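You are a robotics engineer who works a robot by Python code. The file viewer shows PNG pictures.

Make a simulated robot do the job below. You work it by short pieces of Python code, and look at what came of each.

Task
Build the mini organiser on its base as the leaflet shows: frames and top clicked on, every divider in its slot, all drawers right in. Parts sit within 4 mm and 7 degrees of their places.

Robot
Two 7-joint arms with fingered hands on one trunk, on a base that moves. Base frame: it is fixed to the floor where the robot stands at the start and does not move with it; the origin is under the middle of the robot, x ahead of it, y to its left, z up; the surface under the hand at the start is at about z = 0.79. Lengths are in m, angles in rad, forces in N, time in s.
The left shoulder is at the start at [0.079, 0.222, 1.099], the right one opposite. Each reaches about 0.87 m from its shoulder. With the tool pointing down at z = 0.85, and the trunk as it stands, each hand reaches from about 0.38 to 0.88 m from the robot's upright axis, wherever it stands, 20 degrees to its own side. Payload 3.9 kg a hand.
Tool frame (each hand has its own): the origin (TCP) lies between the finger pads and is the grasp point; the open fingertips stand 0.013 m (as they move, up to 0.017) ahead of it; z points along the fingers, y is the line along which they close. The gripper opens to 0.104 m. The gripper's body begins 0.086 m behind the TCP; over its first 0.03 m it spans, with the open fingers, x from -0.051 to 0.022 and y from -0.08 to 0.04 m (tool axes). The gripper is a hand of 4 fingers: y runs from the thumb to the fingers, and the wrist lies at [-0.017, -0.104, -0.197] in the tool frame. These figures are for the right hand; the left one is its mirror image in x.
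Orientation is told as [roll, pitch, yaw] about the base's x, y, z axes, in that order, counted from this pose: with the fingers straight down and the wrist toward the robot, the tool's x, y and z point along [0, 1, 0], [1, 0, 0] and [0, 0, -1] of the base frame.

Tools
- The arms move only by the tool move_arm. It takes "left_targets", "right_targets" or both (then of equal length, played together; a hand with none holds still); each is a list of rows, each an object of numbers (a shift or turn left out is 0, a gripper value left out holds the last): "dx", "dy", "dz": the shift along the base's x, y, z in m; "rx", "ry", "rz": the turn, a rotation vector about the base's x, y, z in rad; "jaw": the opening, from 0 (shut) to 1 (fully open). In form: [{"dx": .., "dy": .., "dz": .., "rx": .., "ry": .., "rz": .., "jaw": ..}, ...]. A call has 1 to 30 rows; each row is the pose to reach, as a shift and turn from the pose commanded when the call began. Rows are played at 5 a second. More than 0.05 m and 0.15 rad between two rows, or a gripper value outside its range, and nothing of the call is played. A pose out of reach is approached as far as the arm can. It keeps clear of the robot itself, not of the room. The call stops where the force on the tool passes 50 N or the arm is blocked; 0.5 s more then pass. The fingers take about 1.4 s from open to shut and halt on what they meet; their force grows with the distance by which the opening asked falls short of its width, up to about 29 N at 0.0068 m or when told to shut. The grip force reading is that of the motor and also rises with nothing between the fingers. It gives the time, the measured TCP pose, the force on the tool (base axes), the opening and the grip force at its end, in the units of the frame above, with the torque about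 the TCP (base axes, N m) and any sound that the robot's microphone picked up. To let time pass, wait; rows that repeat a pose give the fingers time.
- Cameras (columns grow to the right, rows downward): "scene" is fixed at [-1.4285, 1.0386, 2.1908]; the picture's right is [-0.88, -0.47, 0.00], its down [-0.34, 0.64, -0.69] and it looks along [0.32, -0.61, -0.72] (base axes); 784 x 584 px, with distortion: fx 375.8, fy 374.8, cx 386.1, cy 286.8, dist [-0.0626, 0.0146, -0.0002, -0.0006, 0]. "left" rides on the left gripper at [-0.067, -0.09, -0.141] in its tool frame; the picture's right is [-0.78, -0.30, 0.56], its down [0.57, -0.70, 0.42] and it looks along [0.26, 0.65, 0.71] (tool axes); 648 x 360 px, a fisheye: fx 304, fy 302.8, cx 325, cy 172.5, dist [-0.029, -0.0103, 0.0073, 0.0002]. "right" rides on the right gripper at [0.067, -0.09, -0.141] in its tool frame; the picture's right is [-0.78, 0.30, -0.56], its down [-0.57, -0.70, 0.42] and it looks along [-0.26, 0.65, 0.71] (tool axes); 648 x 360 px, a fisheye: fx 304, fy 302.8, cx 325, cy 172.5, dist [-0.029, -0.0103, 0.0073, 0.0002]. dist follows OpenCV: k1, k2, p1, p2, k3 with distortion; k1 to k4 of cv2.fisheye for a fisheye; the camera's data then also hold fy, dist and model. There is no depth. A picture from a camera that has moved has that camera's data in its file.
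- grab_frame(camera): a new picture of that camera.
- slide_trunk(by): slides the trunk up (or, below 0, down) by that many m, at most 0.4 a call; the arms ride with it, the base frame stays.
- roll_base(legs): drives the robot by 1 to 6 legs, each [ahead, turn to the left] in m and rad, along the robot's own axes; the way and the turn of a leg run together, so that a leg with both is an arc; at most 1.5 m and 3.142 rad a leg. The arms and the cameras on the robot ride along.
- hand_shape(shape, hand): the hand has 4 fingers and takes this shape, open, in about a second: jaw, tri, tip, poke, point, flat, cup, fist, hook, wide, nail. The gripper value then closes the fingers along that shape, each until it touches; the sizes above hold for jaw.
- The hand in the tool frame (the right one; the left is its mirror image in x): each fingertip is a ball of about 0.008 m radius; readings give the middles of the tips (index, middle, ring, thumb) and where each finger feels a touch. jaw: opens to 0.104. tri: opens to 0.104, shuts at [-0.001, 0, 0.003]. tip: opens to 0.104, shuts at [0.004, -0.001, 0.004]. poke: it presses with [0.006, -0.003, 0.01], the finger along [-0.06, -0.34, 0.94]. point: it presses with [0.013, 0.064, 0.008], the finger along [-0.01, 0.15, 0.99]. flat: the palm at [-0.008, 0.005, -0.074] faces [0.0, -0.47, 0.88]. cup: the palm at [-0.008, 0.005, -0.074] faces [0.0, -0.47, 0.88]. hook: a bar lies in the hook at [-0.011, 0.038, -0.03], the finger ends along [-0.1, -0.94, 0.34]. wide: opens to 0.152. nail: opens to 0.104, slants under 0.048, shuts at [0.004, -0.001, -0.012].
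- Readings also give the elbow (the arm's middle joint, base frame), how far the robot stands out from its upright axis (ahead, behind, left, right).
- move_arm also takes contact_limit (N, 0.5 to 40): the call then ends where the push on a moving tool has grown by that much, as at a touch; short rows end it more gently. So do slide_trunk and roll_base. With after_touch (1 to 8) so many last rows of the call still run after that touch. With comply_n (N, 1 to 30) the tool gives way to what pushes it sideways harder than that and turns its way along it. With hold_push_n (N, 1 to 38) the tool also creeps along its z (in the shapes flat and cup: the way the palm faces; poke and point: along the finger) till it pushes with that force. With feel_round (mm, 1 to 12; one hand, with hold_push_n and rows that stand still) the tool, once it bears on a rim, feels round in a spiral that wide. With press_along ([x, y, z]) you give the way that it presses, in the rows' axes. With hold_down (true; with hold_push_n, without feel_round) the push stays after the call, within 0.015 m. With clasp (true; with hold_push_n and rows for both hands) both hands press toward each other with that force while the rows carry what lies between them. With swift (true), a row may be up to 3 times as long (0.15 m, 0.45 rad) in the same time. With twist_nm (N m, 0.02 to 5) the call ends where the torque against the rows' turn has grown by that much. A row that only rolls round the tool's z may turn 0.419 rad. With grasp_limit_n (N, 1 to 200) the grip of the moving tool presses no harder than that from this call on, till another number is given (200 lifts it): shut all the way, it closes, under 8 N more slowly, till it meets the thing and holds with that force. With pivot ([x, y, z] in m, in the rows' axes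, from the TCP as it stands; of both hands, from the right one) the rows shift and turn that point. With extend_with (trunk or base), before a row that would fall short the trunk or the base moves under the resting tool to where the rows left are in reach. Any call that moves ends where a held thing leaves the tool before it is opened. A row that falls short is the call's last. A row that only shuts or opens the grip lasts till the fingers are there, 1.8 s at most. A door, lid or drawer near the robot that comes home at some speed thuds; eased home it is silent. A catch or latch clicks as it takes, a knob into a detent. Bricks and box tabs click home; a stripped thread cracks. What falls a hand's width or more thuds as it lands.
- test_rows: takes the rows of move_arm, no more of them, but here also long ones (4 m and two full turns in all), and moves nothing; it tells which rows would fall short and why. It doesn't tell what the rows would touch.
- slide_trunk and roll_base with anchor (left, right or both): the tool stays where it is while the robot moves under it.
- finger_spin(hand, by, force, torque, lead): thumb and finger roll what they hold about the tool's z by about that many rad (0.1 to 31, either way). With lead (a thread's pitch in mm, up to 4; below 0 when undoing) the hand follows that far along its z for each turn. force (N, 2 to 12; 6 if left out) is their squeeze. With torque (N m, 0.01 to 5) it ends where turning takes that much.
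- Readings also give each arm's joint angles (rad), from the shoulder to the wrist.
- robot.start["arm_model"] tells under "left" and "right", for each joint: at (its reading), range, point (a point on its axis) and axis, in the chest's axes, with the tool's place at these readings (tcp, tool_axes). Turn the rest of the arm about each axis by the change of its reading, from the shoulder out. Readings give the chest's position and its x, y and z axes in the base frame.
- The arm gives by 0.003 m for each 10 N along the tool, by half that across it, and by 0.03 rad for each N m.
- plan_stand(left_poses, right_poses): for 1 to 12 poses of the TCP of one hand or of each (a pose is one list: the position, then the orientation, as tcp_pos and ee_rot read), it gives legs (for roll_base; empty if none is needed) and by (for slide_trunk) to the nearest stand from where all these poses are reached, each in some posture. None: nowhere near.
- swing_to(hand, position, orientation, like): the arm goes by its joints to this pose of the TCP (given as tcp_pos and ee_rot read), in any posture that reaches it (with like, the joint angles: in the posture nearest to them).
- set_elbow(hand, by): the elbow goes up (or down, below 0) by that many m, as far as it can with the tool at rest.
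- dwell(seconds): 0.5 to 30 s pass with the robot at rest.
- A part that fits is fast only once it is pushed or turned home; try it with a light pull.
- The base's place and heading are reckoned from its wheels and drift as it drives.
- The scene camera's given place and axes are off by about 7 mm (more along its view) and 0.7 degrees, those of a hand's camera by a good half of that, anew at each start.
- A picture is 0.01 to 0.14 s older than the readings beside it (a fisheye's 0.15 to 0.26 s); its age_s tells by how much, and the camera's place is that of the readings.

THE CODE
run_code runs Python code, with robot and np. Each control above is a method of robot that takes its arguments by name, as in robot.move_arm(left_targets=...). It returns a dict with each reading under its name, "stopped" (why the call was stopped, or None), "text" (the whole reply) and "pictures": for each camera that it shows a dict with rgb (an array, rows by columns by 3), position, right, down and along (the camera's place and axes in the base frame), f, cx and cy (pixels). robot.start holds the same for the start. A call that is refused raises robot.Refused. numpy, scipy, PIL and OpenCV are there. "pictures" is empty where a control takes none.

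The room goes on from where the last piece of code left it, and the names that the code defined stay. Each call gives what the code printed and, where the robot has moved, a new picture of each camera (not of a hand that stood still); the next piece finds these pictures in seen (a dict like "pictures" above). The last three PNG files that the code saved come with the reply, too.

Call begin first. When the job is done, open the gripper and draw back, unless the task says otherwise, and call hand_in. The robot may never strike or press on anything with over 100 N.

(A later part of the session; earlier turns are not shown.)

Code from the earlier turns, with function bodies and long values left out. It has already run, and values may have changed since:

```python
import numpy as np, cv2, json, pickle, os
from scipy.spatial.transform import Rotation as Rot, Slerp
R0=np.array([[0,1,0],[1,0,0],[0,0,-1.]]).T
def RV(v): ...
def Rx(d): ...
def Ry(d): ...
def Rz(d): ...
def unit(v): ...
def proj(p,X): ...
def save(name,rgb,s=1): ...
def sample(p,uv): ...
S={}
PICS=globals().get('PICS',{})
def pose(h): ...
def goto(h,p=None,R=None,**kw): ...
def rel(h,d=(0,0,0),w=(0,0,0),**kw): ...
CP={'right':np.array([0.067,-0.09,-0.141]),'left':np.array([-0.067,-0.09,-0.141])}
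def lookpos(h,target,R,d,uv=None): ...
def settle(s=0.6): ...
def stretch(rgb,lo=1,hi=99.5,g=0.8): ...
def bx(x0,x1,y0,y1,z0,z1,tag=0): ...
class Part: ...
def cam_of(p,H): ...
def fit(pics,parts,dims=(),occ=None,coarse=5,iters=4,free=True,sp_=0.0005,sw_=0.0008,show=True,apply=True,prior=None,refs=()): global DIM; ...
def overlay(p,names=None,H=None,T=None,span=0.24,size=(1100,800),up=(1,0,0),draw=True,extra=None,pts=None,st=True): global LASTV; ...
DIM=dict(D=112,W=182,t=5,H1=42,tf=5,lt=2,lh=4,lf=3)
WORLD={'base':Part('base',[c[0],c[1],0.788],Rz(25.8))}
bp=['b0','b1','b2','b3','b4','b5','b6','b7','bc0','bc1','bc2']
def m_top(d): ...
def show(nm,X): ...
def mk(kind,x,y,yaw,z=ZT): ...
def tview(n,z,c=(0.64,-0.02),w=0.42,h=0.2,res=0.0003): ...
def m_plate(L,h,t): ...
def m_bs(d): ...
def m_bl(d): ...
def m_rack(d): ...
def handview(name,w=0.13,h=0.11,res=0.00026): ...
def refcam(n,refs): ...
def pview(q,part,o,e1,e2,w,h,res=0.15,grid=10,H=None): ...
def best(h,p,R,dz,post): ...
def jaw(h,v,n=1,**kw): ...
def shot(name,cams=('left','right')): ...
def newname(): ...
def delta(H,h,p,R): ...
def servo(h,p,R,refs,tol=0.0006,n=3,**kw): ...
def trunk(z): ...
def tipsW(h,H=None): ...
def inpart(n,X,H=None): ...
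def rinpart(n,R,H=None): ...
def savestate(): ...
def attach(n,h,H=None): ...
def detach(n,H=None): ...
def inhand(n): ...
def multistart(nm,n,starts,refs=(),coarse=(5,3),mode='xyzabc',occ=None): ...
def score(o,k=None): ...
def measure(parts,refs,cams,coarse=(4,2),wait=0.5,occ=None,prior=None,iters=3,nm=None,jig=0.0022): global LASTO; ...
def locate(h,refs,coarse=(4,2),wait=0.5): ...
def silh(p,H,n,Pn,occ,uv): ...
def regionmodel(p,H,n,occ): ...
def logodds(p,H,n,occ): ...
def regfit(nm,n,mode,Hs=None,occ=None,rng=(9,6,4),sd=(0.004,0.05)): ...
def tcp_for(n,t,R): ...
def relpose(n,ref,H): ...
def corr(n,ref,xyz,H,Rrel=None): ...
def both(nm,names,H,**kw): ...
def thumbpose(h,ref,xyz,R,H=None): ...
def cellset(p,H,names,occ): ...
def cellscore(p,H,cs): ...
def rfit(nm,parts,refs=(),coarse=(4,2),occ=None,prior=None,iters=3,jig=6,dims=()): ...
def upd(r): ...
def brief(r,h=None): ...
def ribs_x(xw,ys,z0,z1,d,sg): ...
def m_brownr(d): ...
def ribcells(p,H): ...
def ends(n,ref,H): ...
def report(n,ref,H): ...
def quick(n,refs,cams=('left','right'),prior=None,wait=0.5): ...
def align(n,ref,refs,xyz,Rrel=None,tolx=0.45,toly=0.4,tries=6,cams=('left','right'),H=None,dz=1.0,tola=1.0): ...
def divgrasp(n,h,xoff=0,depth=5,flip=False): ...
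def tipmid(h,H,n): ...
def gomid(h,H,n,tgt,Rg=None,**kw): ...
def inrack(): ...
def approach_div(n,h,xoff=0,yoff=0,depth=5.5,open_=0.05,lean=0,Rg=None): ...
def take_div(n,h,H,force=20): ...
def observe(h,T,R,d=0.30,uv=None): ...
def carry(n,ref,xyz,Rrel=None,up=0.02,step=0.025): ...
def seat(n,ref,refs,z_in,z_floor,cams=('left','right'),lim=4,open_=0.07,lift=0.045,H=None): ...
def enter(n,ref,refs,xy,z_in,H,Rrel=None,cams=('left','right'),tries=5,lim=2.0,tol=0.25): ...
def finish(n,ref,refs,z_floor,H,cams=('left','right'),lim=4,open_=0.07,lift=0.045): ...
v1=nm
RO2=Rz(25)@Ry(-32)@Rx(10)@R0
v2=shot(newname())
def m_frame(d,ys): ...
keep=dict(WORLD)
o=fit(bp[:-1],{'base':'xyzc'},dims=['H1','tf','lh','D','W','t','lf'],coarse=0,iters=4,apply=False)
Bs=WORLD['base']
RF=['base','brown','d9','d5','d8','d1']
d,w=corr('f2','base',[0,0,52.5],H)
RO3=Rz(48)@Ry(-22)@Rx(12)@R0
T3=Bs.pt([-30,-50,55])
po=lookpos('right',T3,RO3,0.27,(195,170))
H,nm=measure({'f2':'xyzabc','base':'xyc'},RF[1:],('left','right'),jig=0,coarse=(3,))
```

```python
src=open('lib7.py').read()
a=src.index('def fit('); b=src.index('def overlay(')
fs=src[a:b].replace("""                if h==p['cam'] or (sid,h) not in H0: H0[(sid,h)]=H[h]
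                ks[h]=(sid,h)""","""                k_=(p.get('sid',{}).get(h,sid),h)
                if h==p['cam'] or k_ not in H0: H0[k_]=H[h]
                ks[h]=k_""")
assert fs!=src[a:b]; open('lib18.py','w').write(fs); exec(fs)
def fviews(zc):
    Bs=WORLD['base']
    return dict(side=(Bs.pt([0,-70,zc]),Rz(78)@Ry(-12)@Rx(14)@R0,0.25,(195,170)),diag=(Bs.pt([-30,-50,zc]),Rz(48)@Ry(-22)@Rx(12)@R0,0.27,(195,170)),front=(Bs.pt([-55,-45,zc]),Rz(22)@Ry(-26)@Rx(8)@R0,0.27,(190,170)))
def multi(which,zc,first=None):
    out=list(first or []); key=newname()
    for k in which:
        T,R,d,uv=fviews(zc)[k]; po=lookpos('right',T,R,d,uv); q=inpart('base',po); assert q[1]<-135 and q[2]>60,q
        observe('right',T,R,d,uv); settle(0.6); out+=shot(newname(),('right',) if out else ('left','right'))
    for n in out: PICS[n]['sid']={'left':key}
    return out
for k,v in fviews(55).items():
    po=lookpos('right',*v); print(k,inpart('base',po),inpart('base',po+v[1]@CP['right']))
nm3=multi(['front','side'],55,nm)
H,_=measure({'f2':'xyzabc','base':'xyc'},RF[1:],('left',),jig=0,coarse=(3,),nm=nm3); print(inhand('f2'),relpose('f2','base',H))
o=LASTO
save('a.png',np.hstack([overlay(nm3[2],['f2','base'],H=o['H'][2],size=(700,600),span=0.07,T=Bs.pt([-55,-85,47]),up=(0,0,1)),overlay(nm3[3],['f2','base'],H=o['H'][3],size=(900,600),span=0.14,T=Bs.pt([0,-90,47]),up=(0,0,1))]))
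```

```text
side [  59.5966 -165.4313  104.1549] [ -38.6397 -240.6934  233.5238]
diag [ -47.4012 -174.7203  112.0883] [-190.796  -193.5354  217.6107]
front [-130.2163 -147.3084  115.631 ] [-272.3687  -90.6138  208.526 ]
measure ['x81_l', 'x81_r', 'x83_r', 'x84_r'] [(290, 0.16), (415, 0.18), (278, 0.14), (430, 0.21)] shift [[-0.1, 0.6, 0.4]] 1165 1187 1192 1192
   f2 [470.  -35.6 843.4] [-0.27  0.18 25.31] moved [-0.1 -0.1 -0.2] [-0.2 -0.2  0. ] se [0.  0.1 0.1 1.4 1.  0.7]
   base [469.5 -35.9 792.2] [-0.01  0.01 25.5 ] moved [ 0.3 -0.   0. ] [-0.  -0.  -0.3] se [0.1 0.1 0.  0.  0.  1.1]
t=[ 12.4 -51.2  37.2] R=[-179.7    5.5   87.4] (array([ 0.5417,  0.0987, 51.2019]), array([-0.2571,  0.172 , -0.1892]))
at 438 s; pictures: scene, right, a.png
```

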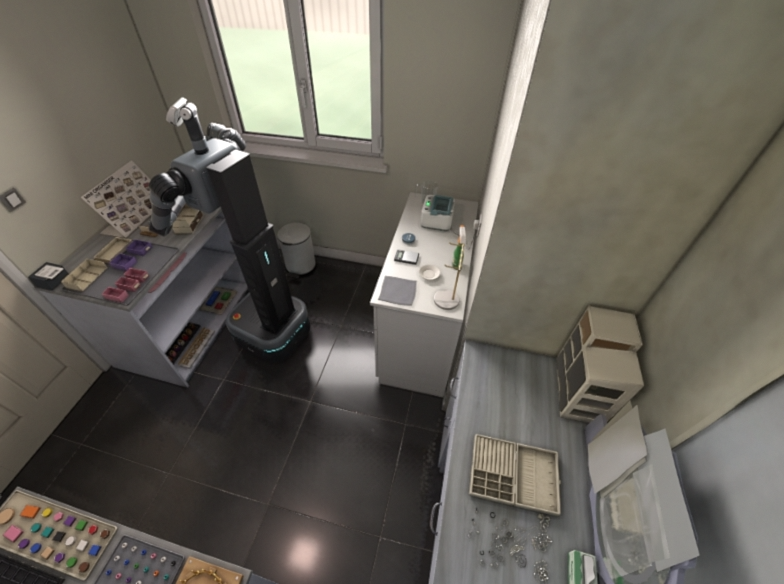

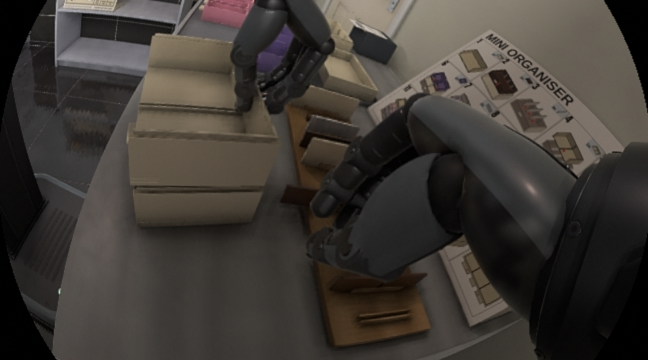

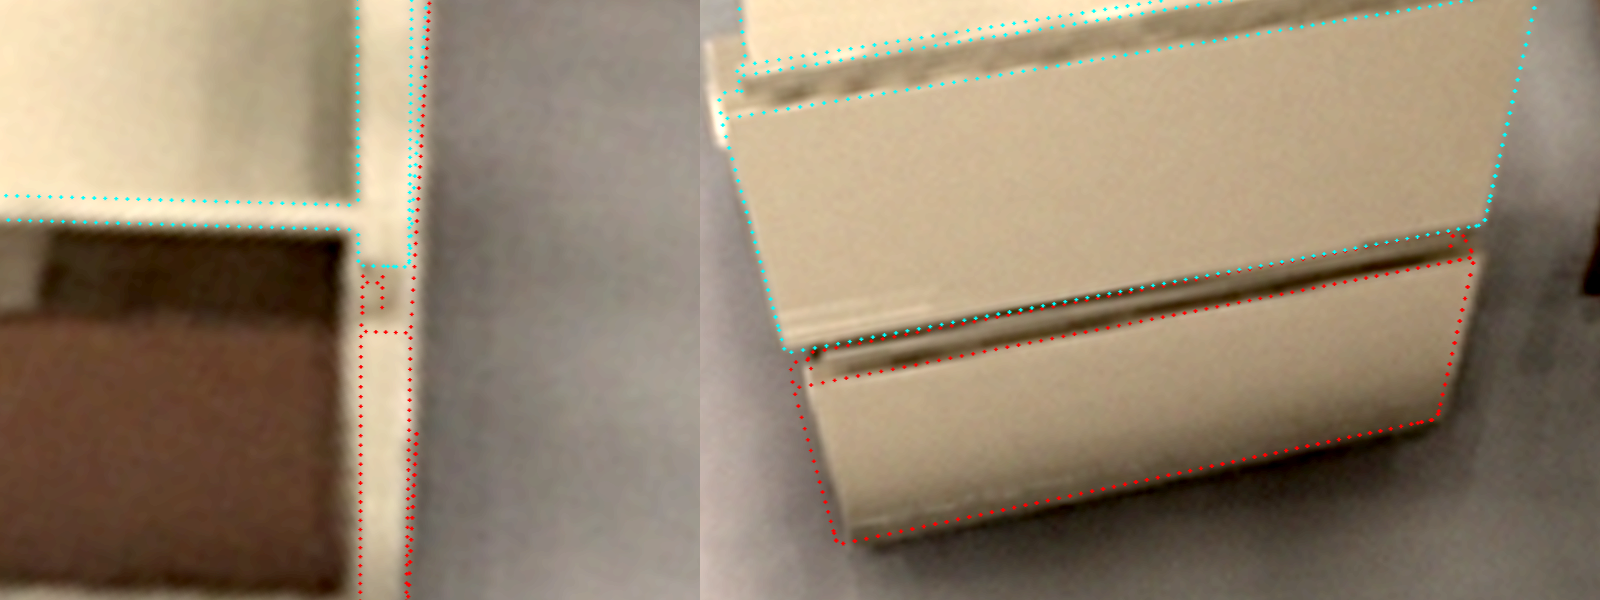

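```python
WORLD['base']=Part('base',[0.4698,-0.0345,0.7922],Rz(25.54)); Bs=WORLD['base']
print(relpose('brown','base',None))
H,_=measure({'f2':'xyzabc'},['base'],('left',),jig=2,coarse=(4,2),nm=nm3); print(inhand('f2'),relpose('f2','base',H))
o=LASTO
def fshow(nms,o,n,lower,zc):
    ims=[]
    for i,x in enumerate(nms):
        if PICS[x]['cam']!='right': continue
        c=inpart('base',PICS[x]['position'])
        if c[0]>-100: ims.append(overlay(x,[n,lower],H=o['H'][i],size=(900,500),span=0.14,T=WORLD['base'].pt([0,-90,zc]),up=(0,0,1)))
        else: ims.append(np.hstack([overlay(x,[n,lower],H=o['H'][i],size=(450,500),span=0.05,T=WORLD['base'].pt([-55,s*87,zc]),up=(0,0,1)) for s in(1,-1)]))
    return np.vstack(ims)
save('a.png',fshow(nm3,o,'f2','base',45))
```

```text
(array([-2.3256,  1.2932,  4.789 ]), array([-0.0105,  0.0119,  0.3321]))
measure ['x81_l', 'x81_r', 'x83_r', 'x84_r'] [(215, 0.23), (381, 0.17), (228, 0.13), (383, 0.26)] shift [[-0.3, 0.8, 1.1]] 951 964 971 964 883 913
   f2 [469.8 -35.3 843.8] [-0.38  0.06 25.28] moved [ 0.  -0.   0.1] [ 0.  0. -0.] se [0.1 0.1 0.1 1.6 1.1 0.8]
t=[ 12.5 -51.2  37.3] R=[-179.6    5.5   87.4] (array([-0.3755, -0.7268, 51.5932]), array([-0.3807,  0.0571, -0.264 ]))
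at 438 s; pictures: a.png
```

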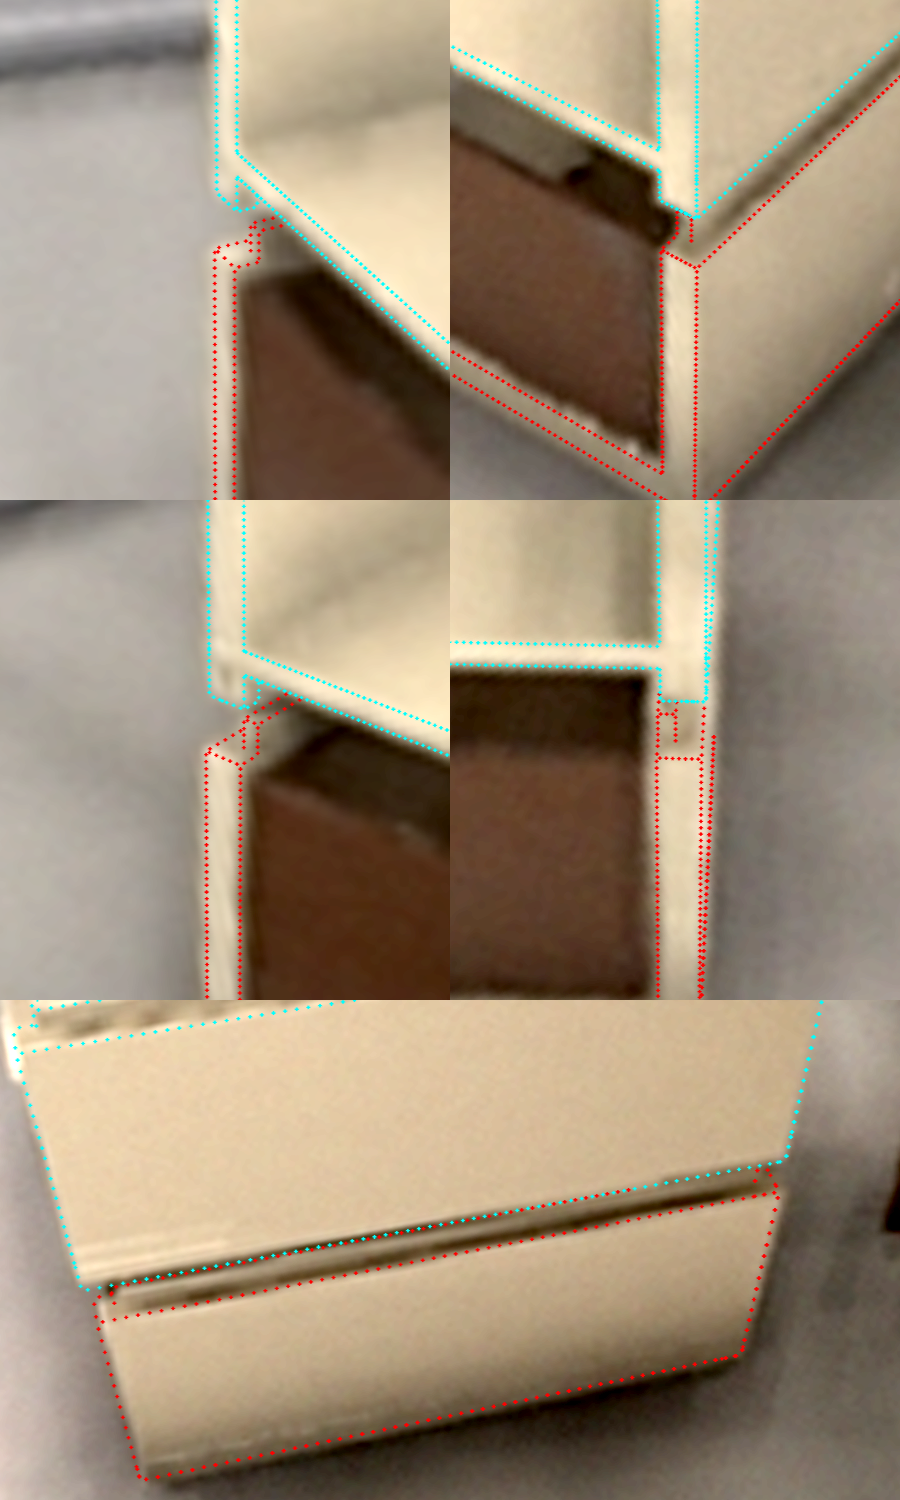

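```python
def multi(which,zc):
    out=[]
    for k in which:
        T,R,d,uv=fviews(zc)[k]; po=lookpos('right',T,R,d,uv); q=inpart('base',po); assert q[1]<-135 and q[2]>60,q
        if np.linalg.norm(po-pose('right')[0])>0.01: observe('right',T,R,d,uv)
        settle(0.8); out+=shot(newname())
    return out
for n in nm3: PICS[n].pop('sid',None)
nm4=multi(['side','front'],55)
RK=['d9','d5','d8','d1','d10','d7']
allv=nm4+nm3[:2]
H,_=measure({'f2':'xyzabc','base':'xyc'},RK,('left',),jig=0,coarse=(3,),nm=allv); o=LASTO; print(inhand('f2'))
for i,x in enumerate(allv):
    if x.endswith('r'): print(x,*relpose('f2','base',o['H'][i]))
save('a.png',fshow(allv[:4],o,'f2','base',45))
```

```text
measure ['x85_l', 'x85_r', 'x86_l', 'x86_r', 'x81_l', 'x81_r'] [(327, 0.15), (440, 0.22), (336, 0.18), (221, 0.13), (338, 0.19), (359, 0.19)] shift [[0.4, 0.1, 0.2]] 1791 1865 1863 1871
   f2 [470.7 -35.3 842.4] [-0.43  0.06 25.03] moved [0.4 0.5 0.5] [-0.1 -0.2  0.5] se [0.  0.1 0.1 1.2 0.7 0.5]
   base [469.7 -35.6 792.2] [ 0.    0.   25.56] moved [-0.1 -1.1  0. ] [0. 0. 0.] se [0.1 0.1 0.  0.  0.  1.1]
t=[ 12.9 -50.8  37.8] R=[-179.8    5.5   87.9]
x85_r [ 0.6512  0.7511 49.7904] [-0.6674  0.0271 -0.7509]
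x86_r [ 0.9196  0.5798 49.7948] [-0.7714  0.0636 -0.6683]
x81_r [ 1.0211 -0.1614 50.2443] [-0.4254  0.0618 -0.532 ]
at 443 s; pictures: scene, right, a.png
```

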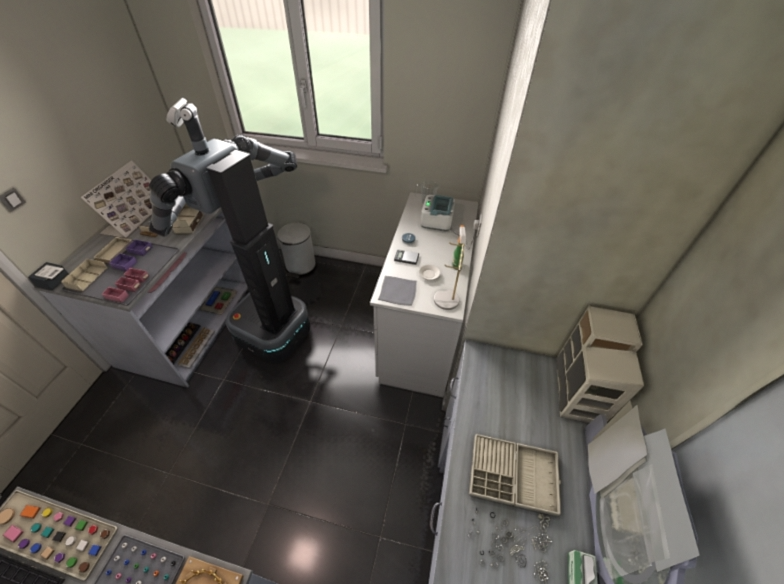

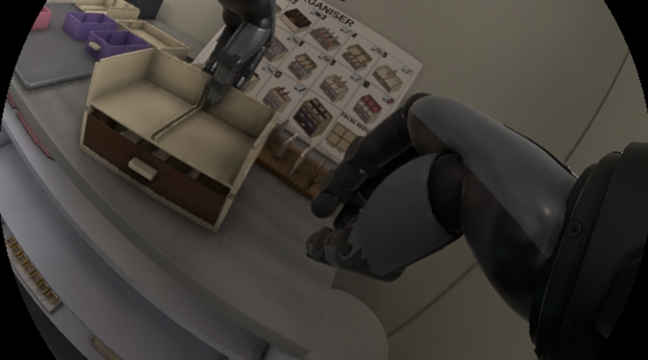

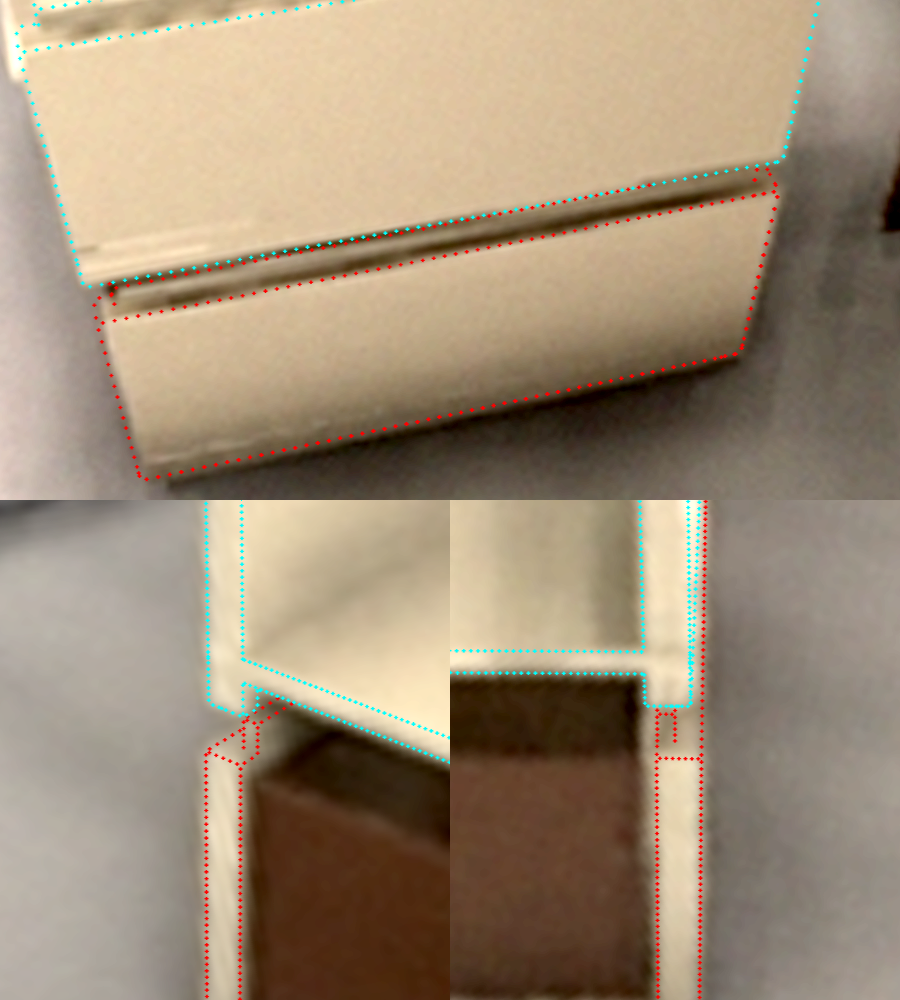

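```python
a=src.index('def visible('); b=src.index('KM=4')
vs=src[a:b].replace("ok=(uv[:,0]>2)&","ok=(X[:,2]>ZMIN)&(uv[:,0]>2)&"); ZMIN=0.7937
open('lib19.py','w').write(vs); exec(vs)
WORLD['base']=Part('base',[0.4700,-0.0342,0.7922],Rz(25.54)); Bs=WORLD['base']
for refs in (RK,[]):
    WORLD['base']=Part('base',[0.4700,-0.0342,0.7922],Rz(25.54))
    o=fit(allv,{'f2':'xyzabc','base':'xyzc' if refs else ''},refs=refs,coarse=0,iters=6,sp_=0.0015,sw_=0.002)
    for i,x in enumerate(allv):
        if x.endswith('r'): print(x,*relpose('f2','base',o['H'][i]))
save('a.png',fshow(allv[:4],o,'f2','base',45))
```

```text
f2 f2@left t=[470.6 -35.1 840.4] rpy=[-0.74  0.01 24.78] d [0.1 0.1 0.3 0.6 2.9 0.5] se [0.  0.1 0.1 1.5 0.9 0.5]
base base t=[470.  -34.8 791.9] rpy=[ 0.    0.   25.74] d [ 0.  -0.6 -0.3  0.   0.   3.4] se [0.2 0.2 0.3 0.  0.  1.3]
pics [(329, 0.14), (371, 0.19), (338, 0.15), (222, 0.12), (339, 0.2), (306, 0.17)] hand shift [0.6, 1.3, 1.1, 0.7, 0.9, 1.4]
x85_r [ 0.1035  0.0002 49.5137] [-0.3092 -0.0873 -0.9262]
x86_r [-0.0795  0.1831 48.0562] [-0.8082 -0.3575 -0.8795]
x81_r [ 0.6484 -0.7788 50.378 ] [-0.3698  0.1549 -0.7185]
f2 f2@left t=[470.6 -35.2 840.5] rpy=[-0.82  0.03 24.81] d [-0.1 -0.  -0.1  0.4 -1.5 -0.4] se [0.  0.1 0.1 1.7 0.9 0.6]
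base base t=[470.  -34.2 792.2] rpy=[ 0.    0.   25.54] d [0 0 0 0 0 0] se [0 0 0 0 0 0]
pics [(213, 0.21), (305, 0.2), (213, 0.23), (219, 0.13), (213, 0.38), (324, 0.15)] hand shift [0.7, 1.4, 3.1, 1.6, 1.4, 1.1]
x85_r [-0.3607 -0.3965 49.6566] [-0.4066  0.1079 -0.7605]
x86_r [ 0.3749  0.4211 46.1847] [-0.8714 -0.0953 -0.7204]
x81_r [-0.3167 -0.908  51.165 ] [-0.3866  0.0965 -0.3702]
at 443 s; pictures: a.png
```

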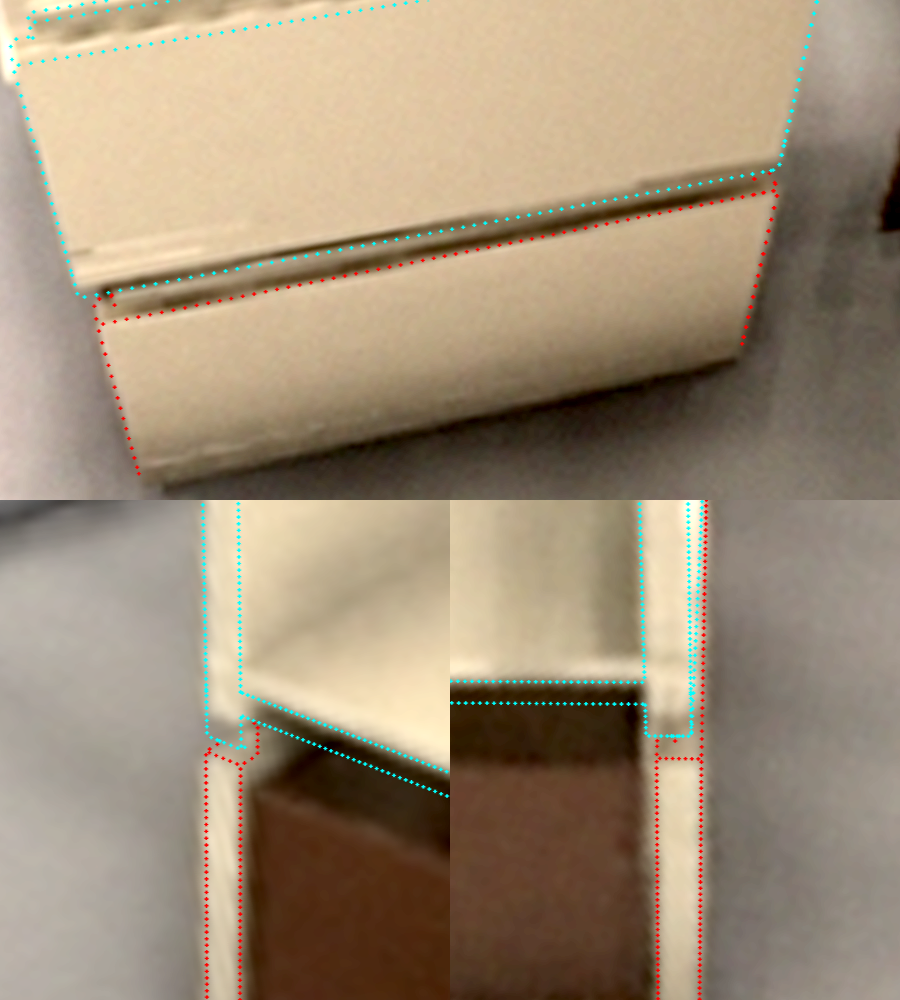

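```python
WORLD['base']=Part('base',[0.4700,-0.0346,0.7922],Rz(25.6)); Bs=WORLD['base']
WORLD['f2']=Part('f2',[0.0129,-0.0508,0.0378],Rot.from_euler('xyz',[-179.8,5.5,87.9],degrees=True).as_matrix(),'left')
def relpart(n,dxyz,drot):
    h=WORLD[n].hand; p,R=pose(h); t,_=WORLD[n].world(); Q=RV(Bs.R@np.radians(drot)); d=Bs.R@np.array(dxyz)*1e-3+(t+Q@(p-t))-p
    return rel(h,d,Bs.R@np.radians(drot),step=0.005,hold=1,quiet=True)
relpart('f2',[-0.2,-0.3,1.0],[0.6,0,0.85])
def edgeoff(name,H,corner,z_lo,z_hi,w=5):
    p=PICS[name]; q=cam_of(p,H); B=WORLD['base']; c=np.array(corner,float); v=unit(np.r_[c-inpart('base',q['position'])[:2],0]); lat=np.array([-v[1],v[0],0]); s=np.arange(-w,w+0.01,0.1)
    out=[]
    for z0,z1 in(z_lo,z_hi):
        X=np.r_[c,0]+s[None,:,None]*lat+np.arange(z0,z1,0.7)[:,None,None]*np.array([0,0,1.]); out.append(sample(p,proj(q,B.pt(X))).astype(float))
    return lat[:2],s,out
def cornerstrip(items,z0,z1,w=9,res=0.06,zres=0.2):
    ims=[]
    for name,H,corner in items:
        p=PICS[name]; q=cam_of(p,H); B=WORLD['base']; c=np.array(corner,float); v=unit(np.r_[c-inpart('base',q['position'])[:2],0]); lat=np.array([v[1],-v[0],0])
        X=np.r_[c,0]+np.arange(-w,w,res)[None,:,None]*lat+np.arange(z1,z0,-zres)[:,None,None]*np.array([0,0,1.]); im=np.ascontiguousarray(stretch(sample(p,proj(q,B.pt(X)))))
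        for k in range(-8,9):
            u=int(round((k+w)/res)); im[::12 if k else 4,u]=(0,255,0) if k else (255,0,0)
        cv2.putText(im,'%s %s r=(%.2f,%.2f)'%(name,corner,lat[0],lat[1]),(2,14),0,0.45,(0,0,255)); ims.append(np.pad(im,((0,0),(0,6),(0,0))))
    return np.hstack(ims)
v=multi(['front','side'],55)
H,_=measure({'f2':'xyzabc','base':'xyzc'},RK,('left',),jig=0,coarse=(3,),nm=v); o=LASTO; print(inhand('f2'))
for i,x in enumerate(v):
    if x.endswith('r'): print(x,*relpose('f2','base',o['H'][i]))
save('a.png',cornerstrip([(v[1],o['H'][1],(-55,90)),(v[1],o['H'][1],(-55,-90)),(v[3],o['H'][3],(-55,-90)),(v[3],o['H'][3],(55,-90))],0,100))
```

```text
measure ['x87_l', 'x87_r', 'x88_l', 'x88_r'] [(341, 0.17), (223, 0.13), (317, 0.16), (378, 0.19)] shift [[0.2, 0.1, -0.1]] 1207 1213 1206 1213
   f2 [470.6 -35.2 843.2] [-0.38 -0.19 25.22] moved [-0.  -0.2 -0. ] [-0.1 -0.2  0.1] se [0.  0.1 0.1 1.5 0.9 0.6]
   base [470.3 -34.8 792.4] [ 0.    0.   25.64] moved [ 0.3 -0.2  0.2] [0. 0. 0.] se [0.2 0.2 0.3 0.  0.  1.6]
t=[ 12.9 -51.   37.8] R=[180.    5.6  88. ]
x87_r [ 0.1151 -0.2928 50.5108] [-0.4635 -0.2251 -0.4628]
x88_r [ 0.0779 -0.5148 50.8348] [-0.3835 -0.1872 -0.4253]
at 447 s; pictures: scene, right, a.png
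```

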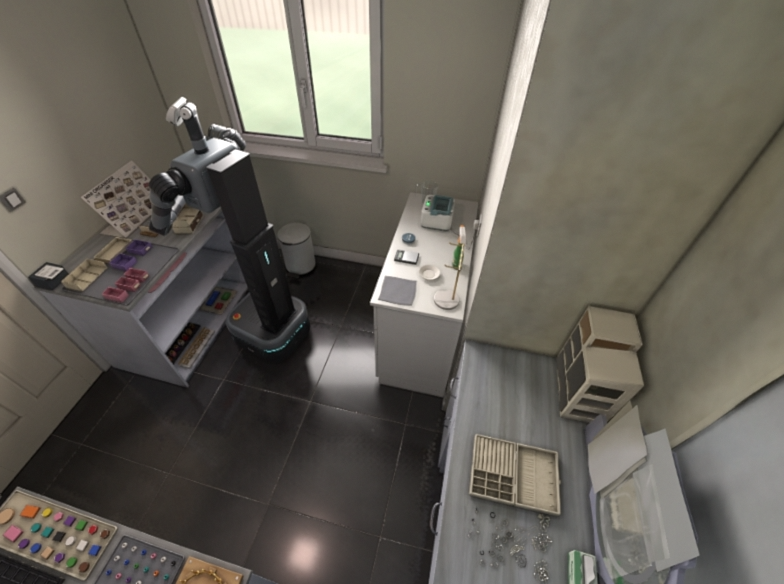

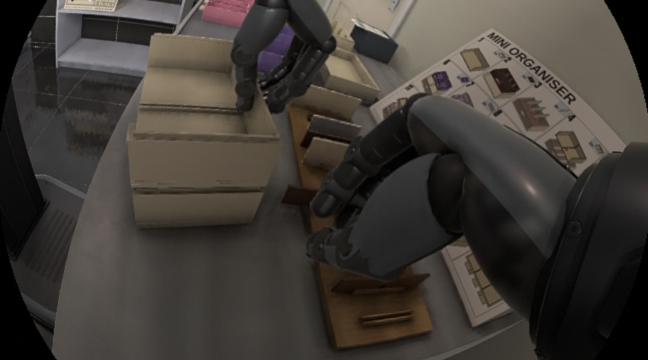

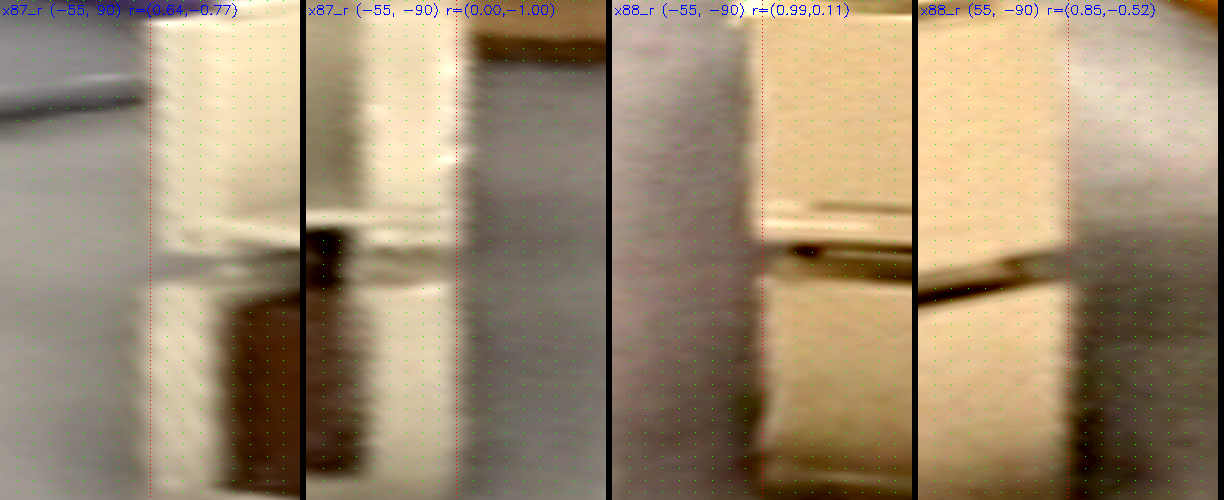

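```python
def fquick(n,ref,refs):
    H,nm=quick(n,refs,prior=[0.0004]*3+[0.005]*3); t,a=relpose(n,ref,H); print('  rel',np.round(t,2),np.round(a,2)); return H,nm,t,a
def falign(n,ref,refs,z,tries=5,tol=0.3,tolyaw=0.17,pitch=0):
    for i in range(tries+1):
        H,nm,t,a=fquick(n,ref,refs)
        ok=np.abs(t[:2]).max()<tol and abs(a[2])<tolyaw and abs(a[0])<0.5 and abs(a[1]-pitch)<0.6
        if ok or i==tries: break
        g=0.8; relpart(n,[-t[0]*g,-t[1]*g,(z-t[2]) if abs(z-t[2])>1.2 else 0],(np.array([0,pitch,0])-a)*g)
    return H,nm,ok,t,a
FRK=['base']+RK
H,nm,ok,t,a=falign('f2','base',FRK,50.5); print(ok)
if ok:
    r=rel('left',[0,0,-0.0085],step=0.002,contact_limit=3.5,hold=2)
    H,nm,t,a=fquick('f2','base',FRK)
save('a.png',np.hstack([cornerstrip([(nm[1],H,(-55,-90)),(nm[1],H,(55,-90))],0,100),overlay(nm[1],['f2','base'],H=H,size=(800,500),span=0.14,T=Bs.pt([0,-90,45]),up=(0,0,1),draw=False)]))
```

```text
x89_l [0.17, 0.18] t=[ 12.9 -50.9  37.8] R=[-180.     5.8   88. ]  rel [ 0.28 -0.37 50.74] [-0.34 -0.35 -0.45]
x90_l [0.16, 0.18] t=[ 12.7 -50.8  38. ] R=[179.6   5.8  88.2]  rel [-0.72 -0.78 50.56] [-0.32  0.09 -0.19]
x91_l [0.15, 0.18] t=[ 12.7 -50.8  38. ] R=[179.5   5.9  88.2]  rel [ 0.46  0.11 51.  ] [-0.34 -0.02 -0.17]
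x92_l [0.16, 0.17] t=[ 12.7 -50.7  38.1] R=[179.6   5.9  88.2]  rel [-0.47 -0.16 50.19] [ 0.17 -0.09  0.33]
x93_l [0.16, 0.18] t=[ 12.7 -50.5  38.3] R=[179.7   6.   88.1]  rel [ 0.22 -0.12 50.61] [ 0.17 -0.28 -0.12]
True
t=453.7 | l p=[524.7, -23.7, 868.4] rpy=[0.2, 5.7, 23.7] F=[0.11, -0.08, -1.17] gap=0.0 gf=28.8 | touch [[-7, 2, 4], [12, 1, 4], [30, 0, 1], [0, -4, 2]]
x94_l [0.14, 0.16] t=[ 12.6 -50.8  38. ] R=[179.7   5.7  88. ]  rel [ 0.5   0.18 42.84] [ 0.14 -0.05  0.09]
at 454 s; pictures: scene, left, a.png
```

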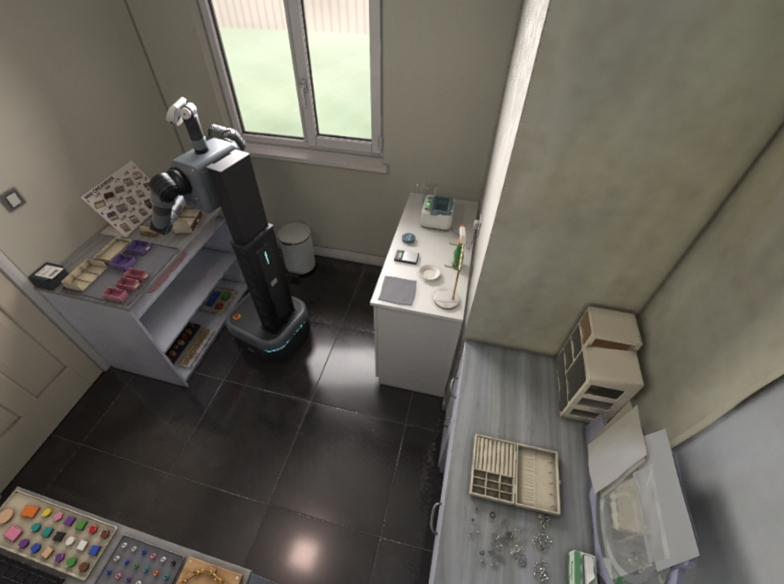

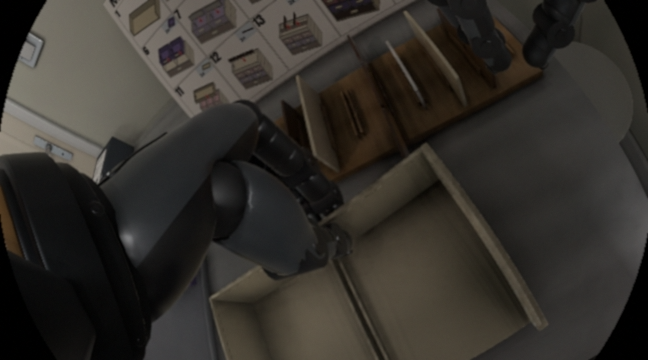

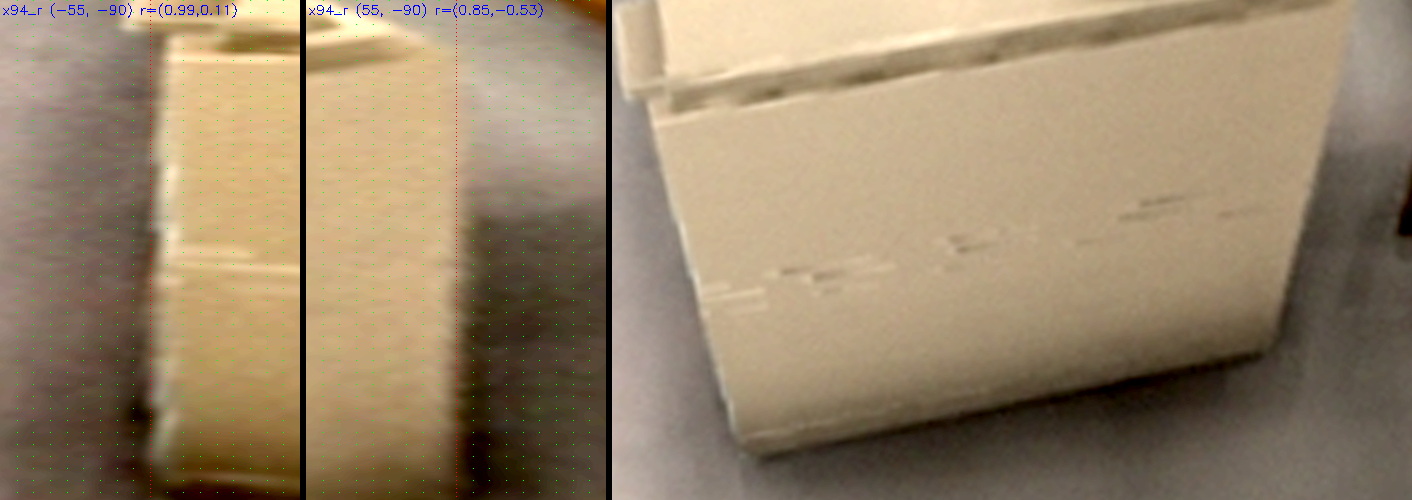

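```python
r=rel('left',[0,0,-0.004],step=0.001,contact_limit=3.5,hold=2)
H,nm,t,a=fquick('f2','base',FRK)
r=rel('left',[0,0,-0.005],step=0.001,contact_limit=12,hold=2); print(r['text'][-400:])
r=settle(0.6); brief(r,'left')
H,nm,t,a=fquick('f2','base',FRK)
```

```text
t=455.5 | STOP: stopped in row 4 (left hand): the force on the tool changed by as much as was asked; the commanded pose now li | l p=[524.6, -23.7, 868.2] rpy=[0.2, 5.7, 23.7] F=[0.2, 0.4, 0.3] gap=0.0 gf=28.8 | touch [[-7, 1, 4], [12, 2, 4], [30, 0, 0], [0, -4, 2]] | heard=snap
x95_l [0.14, 0.16] t=[ 12.8 -50.9  37.9] R=[179.6   5.7  88. ]  rel [ 0.29  0.37 43.03] [0.11 0.02 0.03]
t=457.5 | l p=[525.4, -24.0, 868.1] rpy=[0.2, 5.4, 23.8] F=[-0.11, 2.71, 9.8] gap=0.0 gf=29.0 | touch [[-7, 2, 4], [11, 1, 4], [30, 0, 1], [0, -4, 2]]
37, -2.257, 0.895, 0.307, 1.049, 1.192]
right_elbow: [0.3463, -0.3414, 1.2571]
left joints allow a turn about the tool's z of: [2.967, -0.873]
trunk travel left (down, up): [-0.752, 0.188]
robot x, y, heading: [0.0014, -0.0007, 0.0]
stands out: [0.676, 0.235, 0.305, 0.417]
chest position: [-0.0012, 0.0009, 1.2998]
chest axes: [[1.0, 0.0003, 0.0009], [-0.0003, 1.0, -0.0003], [-0.0009, 0.0003, 1.0]]
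t=458.1 | l p=[525.4, -24.1, 868.1] rpy=[0.2, 5.5, 23.8] F=[0.21, 2.63, 9.71] gap=0.0 gf=28.9 | touch [[-7, 0, 4], [11, 1, 4], [30, 0, 1], [0, -4, 2]]
x96_l [0.15, 0.16] t=[ 13.  -50.9  37.2] R=[179.8   5.5  88.1]  rel [ 0.2   0.23 43.17] [0.2  0.03 0.04]
at 459 s; pictures: scene
```

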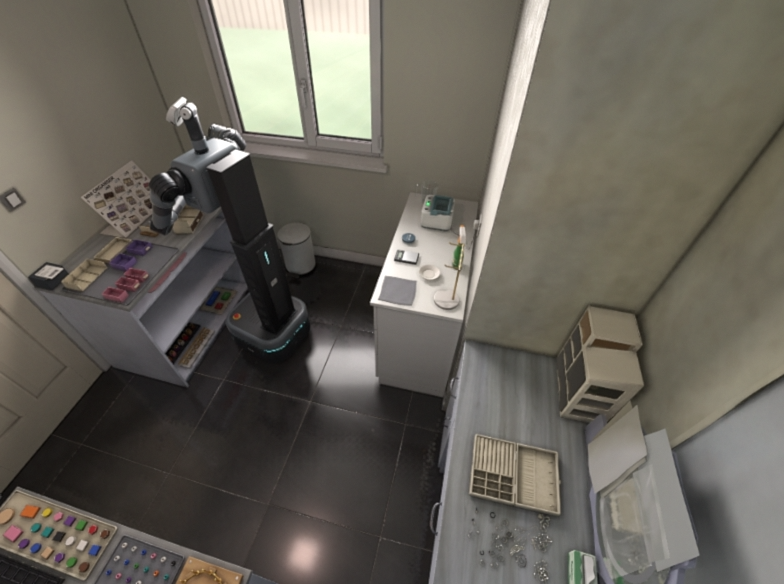

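```python
for i in range(8):
    r=rel('left',[0,0,0.001],hold=3,quiet=True); F=r['left_mean force']; print(i,F,np.round(np.array(r['left_tcp_pos'])*1000,1),r.get('heard'))
    if F[2]<-2.4: break
H,nm,t,a=fquick('f2','base',FRK)
save('a.png',overlay(nm[1],['f2','base'],H=H,size=(800,500),span=0.14,T=Bs.pt([0,-90,35]),up=(0,0,1),draw=False))
```

```text
0 [-0.25, 2.28, 7.49] [525.3 -24.1 868.2] None
1 [-0.76, 1.57, 6.2] [525.4 -24.1 868.3] None
2 [-0.83, 0.93, 4.63] [525.4 -24.1 868.3] None
3 [-0.31, 0.51, 2.74] [525.4 -24.  868.4] None
4 [-0.32, 0.36, 0.75] [525.4 -24.  868.6] None
5 [0.01, 0.18, -1.71] [525.2 -24.6 868.2] None
6 [-0.88, 0.2, -2.36] [525.3 -24.6 868.2] None
7 [-0.37, 0.42, -3.83] [525.5 -25.1 869.5] None
x97_l [0.13, 0.17] t=[ 12.8 -51.1  38.2] R=[179.5   5.8  88.1]  rel [-0.03 -0.06 43.54] [ 0.07 -0.14 -0.03]
at 466 s; pictures: scene, a.png
```

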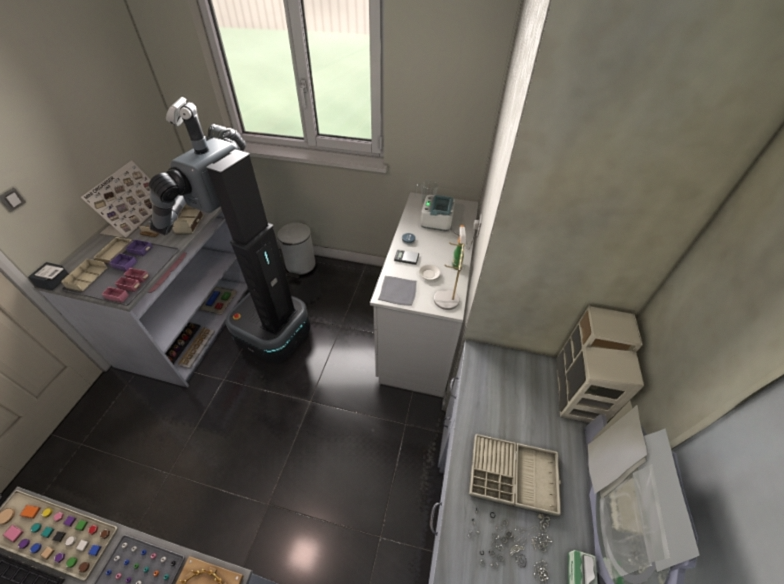

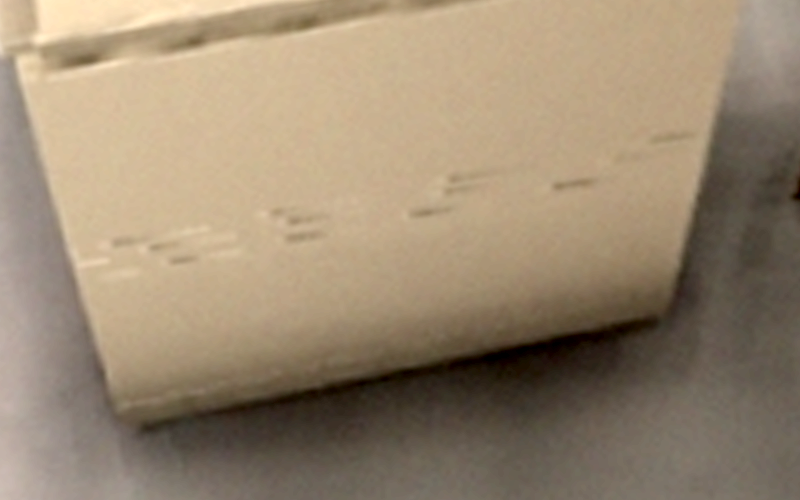

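View /workdir/runs/start0/lib15.py

```text
     1	
     2	CELL=9
     3	def cellset(p,H,names,occ):
     4	    q=cam_of(p,H); alln=list(names)+[m for m in (occ if occ is not None else WORLD) if m not in names and not(WORLD[m].hand and WORLD[m].hand not in H)]
     5	    W=[WORLD[m].world(H)+(WORLD[m].boxes(),) for m in alln]; hm=handmask(p,H); V=visible(q,W,mask=hm,only=set(range(len(names))))
     6	    if V is None or not len(V['s']): return None
     7	    pts=np.vstack([V['uv']+V['n']*s for s in(-2,0,2)]); c=np.unique((pts//CELL).astype(int),axis=0)
     8	    c=np.array([x for x in c if 0<=x[0]<71 and 0<=x[1]<39 and not hm[x[1]*CELL:(x[1]+1)*CELL,x[0]*CELL:(x[0]+1)*CELL].any()])
     9	    if not len(c): return None
    10	    m=np.zeros((360,648),bool)
    11	    for x in c: m[max(0,x[1]*CELL-3):(x[1]+1)*CELL+3,max(0,x[0]*CELL-3):(x[0]+1)*CELL+3]=True
    12	    v,u=np.nonzero(m); sub=np.array([[-.125,-.375],[.375,-.125],[.125,.375],[-.375,.125]])
    13	    D=rayc(p,(np.stack([u,v],1)[:,None]+sub).reshape(-1,2)); ctr=np.mean([W[k][0] for k in range(len(names))],0)
    14	    keep=[n for k,n in enumerate(alln) if k<len(names) or min(np.linalg.norm(W[k][0]-W[j][0]) for j in range(len(names)))<0.2]
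    15	    return dict(c=c,u=u,v=v,D=D,names=keep)
    16	def cellscore(p,H,cs):
    17	    q=cam_of(p,H); W=[WORLD[m].world(H)+(WORLD[m].boxes(),) for m in cs['names']]
    18	    _,f=raycast(q['position'],cs['D']@camR(q).T,W); F=np.zeros((366,654,4),np.int64); F[cs['v']+3,cs['u']+3]=f.reshape(-1,4)
    19	    sig=np.sqrt(SIG[p['cam']]**2-0.08); K=np.exp(-0.5*((np.arange(CELL)[:,None]+3-np.arange(CELL+6))/sig)**2); K/=K.sum(1,keepdims=True)
    20	    g=np.arange(CELL)-(CELL-1)/2; gx=np.tile(g,CELL); gy=np.repeat(g,CELL); img=np.asarray(p['rgb']).astype(float); s=0
    21	    for x,y in cs['c']:
    22	        f=F[y*CELL:(y+1)*CELL+6,x*CELL:(x+1)*CELL+6]; ids=np.unique(f); M=(f[None]==ids[:,None,None,None]).mean(3)
    23	        A=np.c_[(K@M@K.T).reshape(len(ids),-1).T,gx,gy]; Y=img[y*CELL:(y+1)*CELL,x*CELL:(x+1)*CELL].reshape(-1,3); Y=Y-Y.mean(0)
    24	        b=A.T@Y; tt=(Y*Y).sum(); r=tt-(b*np.linalg.solve(A.T@A+np.diag([0.15]*len(ids)+[150,150]),b)).sum()
    25	        s+=np.log((tt+600)/(r+600+0.01*tt))
    26	    return s
    27	def rfit(nm,parts,refs=(),coarse=(4,2),occ=None,prior=None,iters=3,jig=6,dims=()):
    28	    kw=dict(refs=refs,show=False,sp_=0.001,sw_=0.0013,occ=occ,prior=prior,apply=False)
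    29	    def put(o):
    30	        for n in parts: WORLD[n]=o['parts'][n].copy()
    31	    c=[fit(nm,parts,coarse=0,iters=iters+1,**kw)]
    32	    if coarse: c.append(fit(nm,parts,coarse=list(coarse),iters=iters,**kw))
    33	    if parts and coarse:
    34	        for n in parts: regfit(nm,n,parts[n],None,occ)
    35	        c.append(fit(nm,parts,coarse=0,iters=iters+1,**kw)); c.append(fit(nm,parts,coarse=2,iters=iters,**kw))
    36	    o=c[int(np.argmax([score(o) for o in c]))]; put(o)
    37	    CS=[cellset(p,o['H'][i],list(parts)+[r for r in list(refs)[:3] if r not in parts],occ) for i,p in enumerate(o['pics'])]
    38	    seen_=[]
    39	    def tot(o):
    40	        put(o); key=np.concatenate([np.r_[WORLD[n].t,WORLD[n].R.ravel()*0.05] for n in parts]+[H[p['cam']][0] for H,p in zip(o['H'],o['pics'])])
    41	        for k,s in seen_:
    42	            if np.abs(k-key).max()<1e-4: return s
    43	        s=sum(cellscore(p,o['H'][i],CS[i]) for i,p in enumerate(o['pics']) if CS[i]); seen_.append((key,s)); return s
    44	    sc=[tot(o) for o in c]; b=int(np.argmax(sc)); o=c[b]; sb=sc[b]
    45	    if jig and parts:
    46	        for k in range(int(jig) if jig>=1 else 6):
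    47	            put(o); n=list(parts)[k%len(parts)]; e=RNG.normal(size=6)*([0.0014]*3+[0.015]*3)*[c_ in parts[n] for c_ in 'xyzabc']
    48	            WORLD[n]=Part(WORLD[n].kind,WORLD[n].t+e[:3],RV(e[3:])@WORLD[n].R,WORLD[n].hand)
    49	            o2=fit(nm,parts,coarse=2.5 if k%2 else 0,iters=iters+1,**kw); s2=tot(o2); sc.append(s2)
    50	            if s2>sb+1: o,sb=o2,s2
    51	    put(o); o['log']=' '.join('%d'%l for l in sc)
    52	    return o
    53	
```

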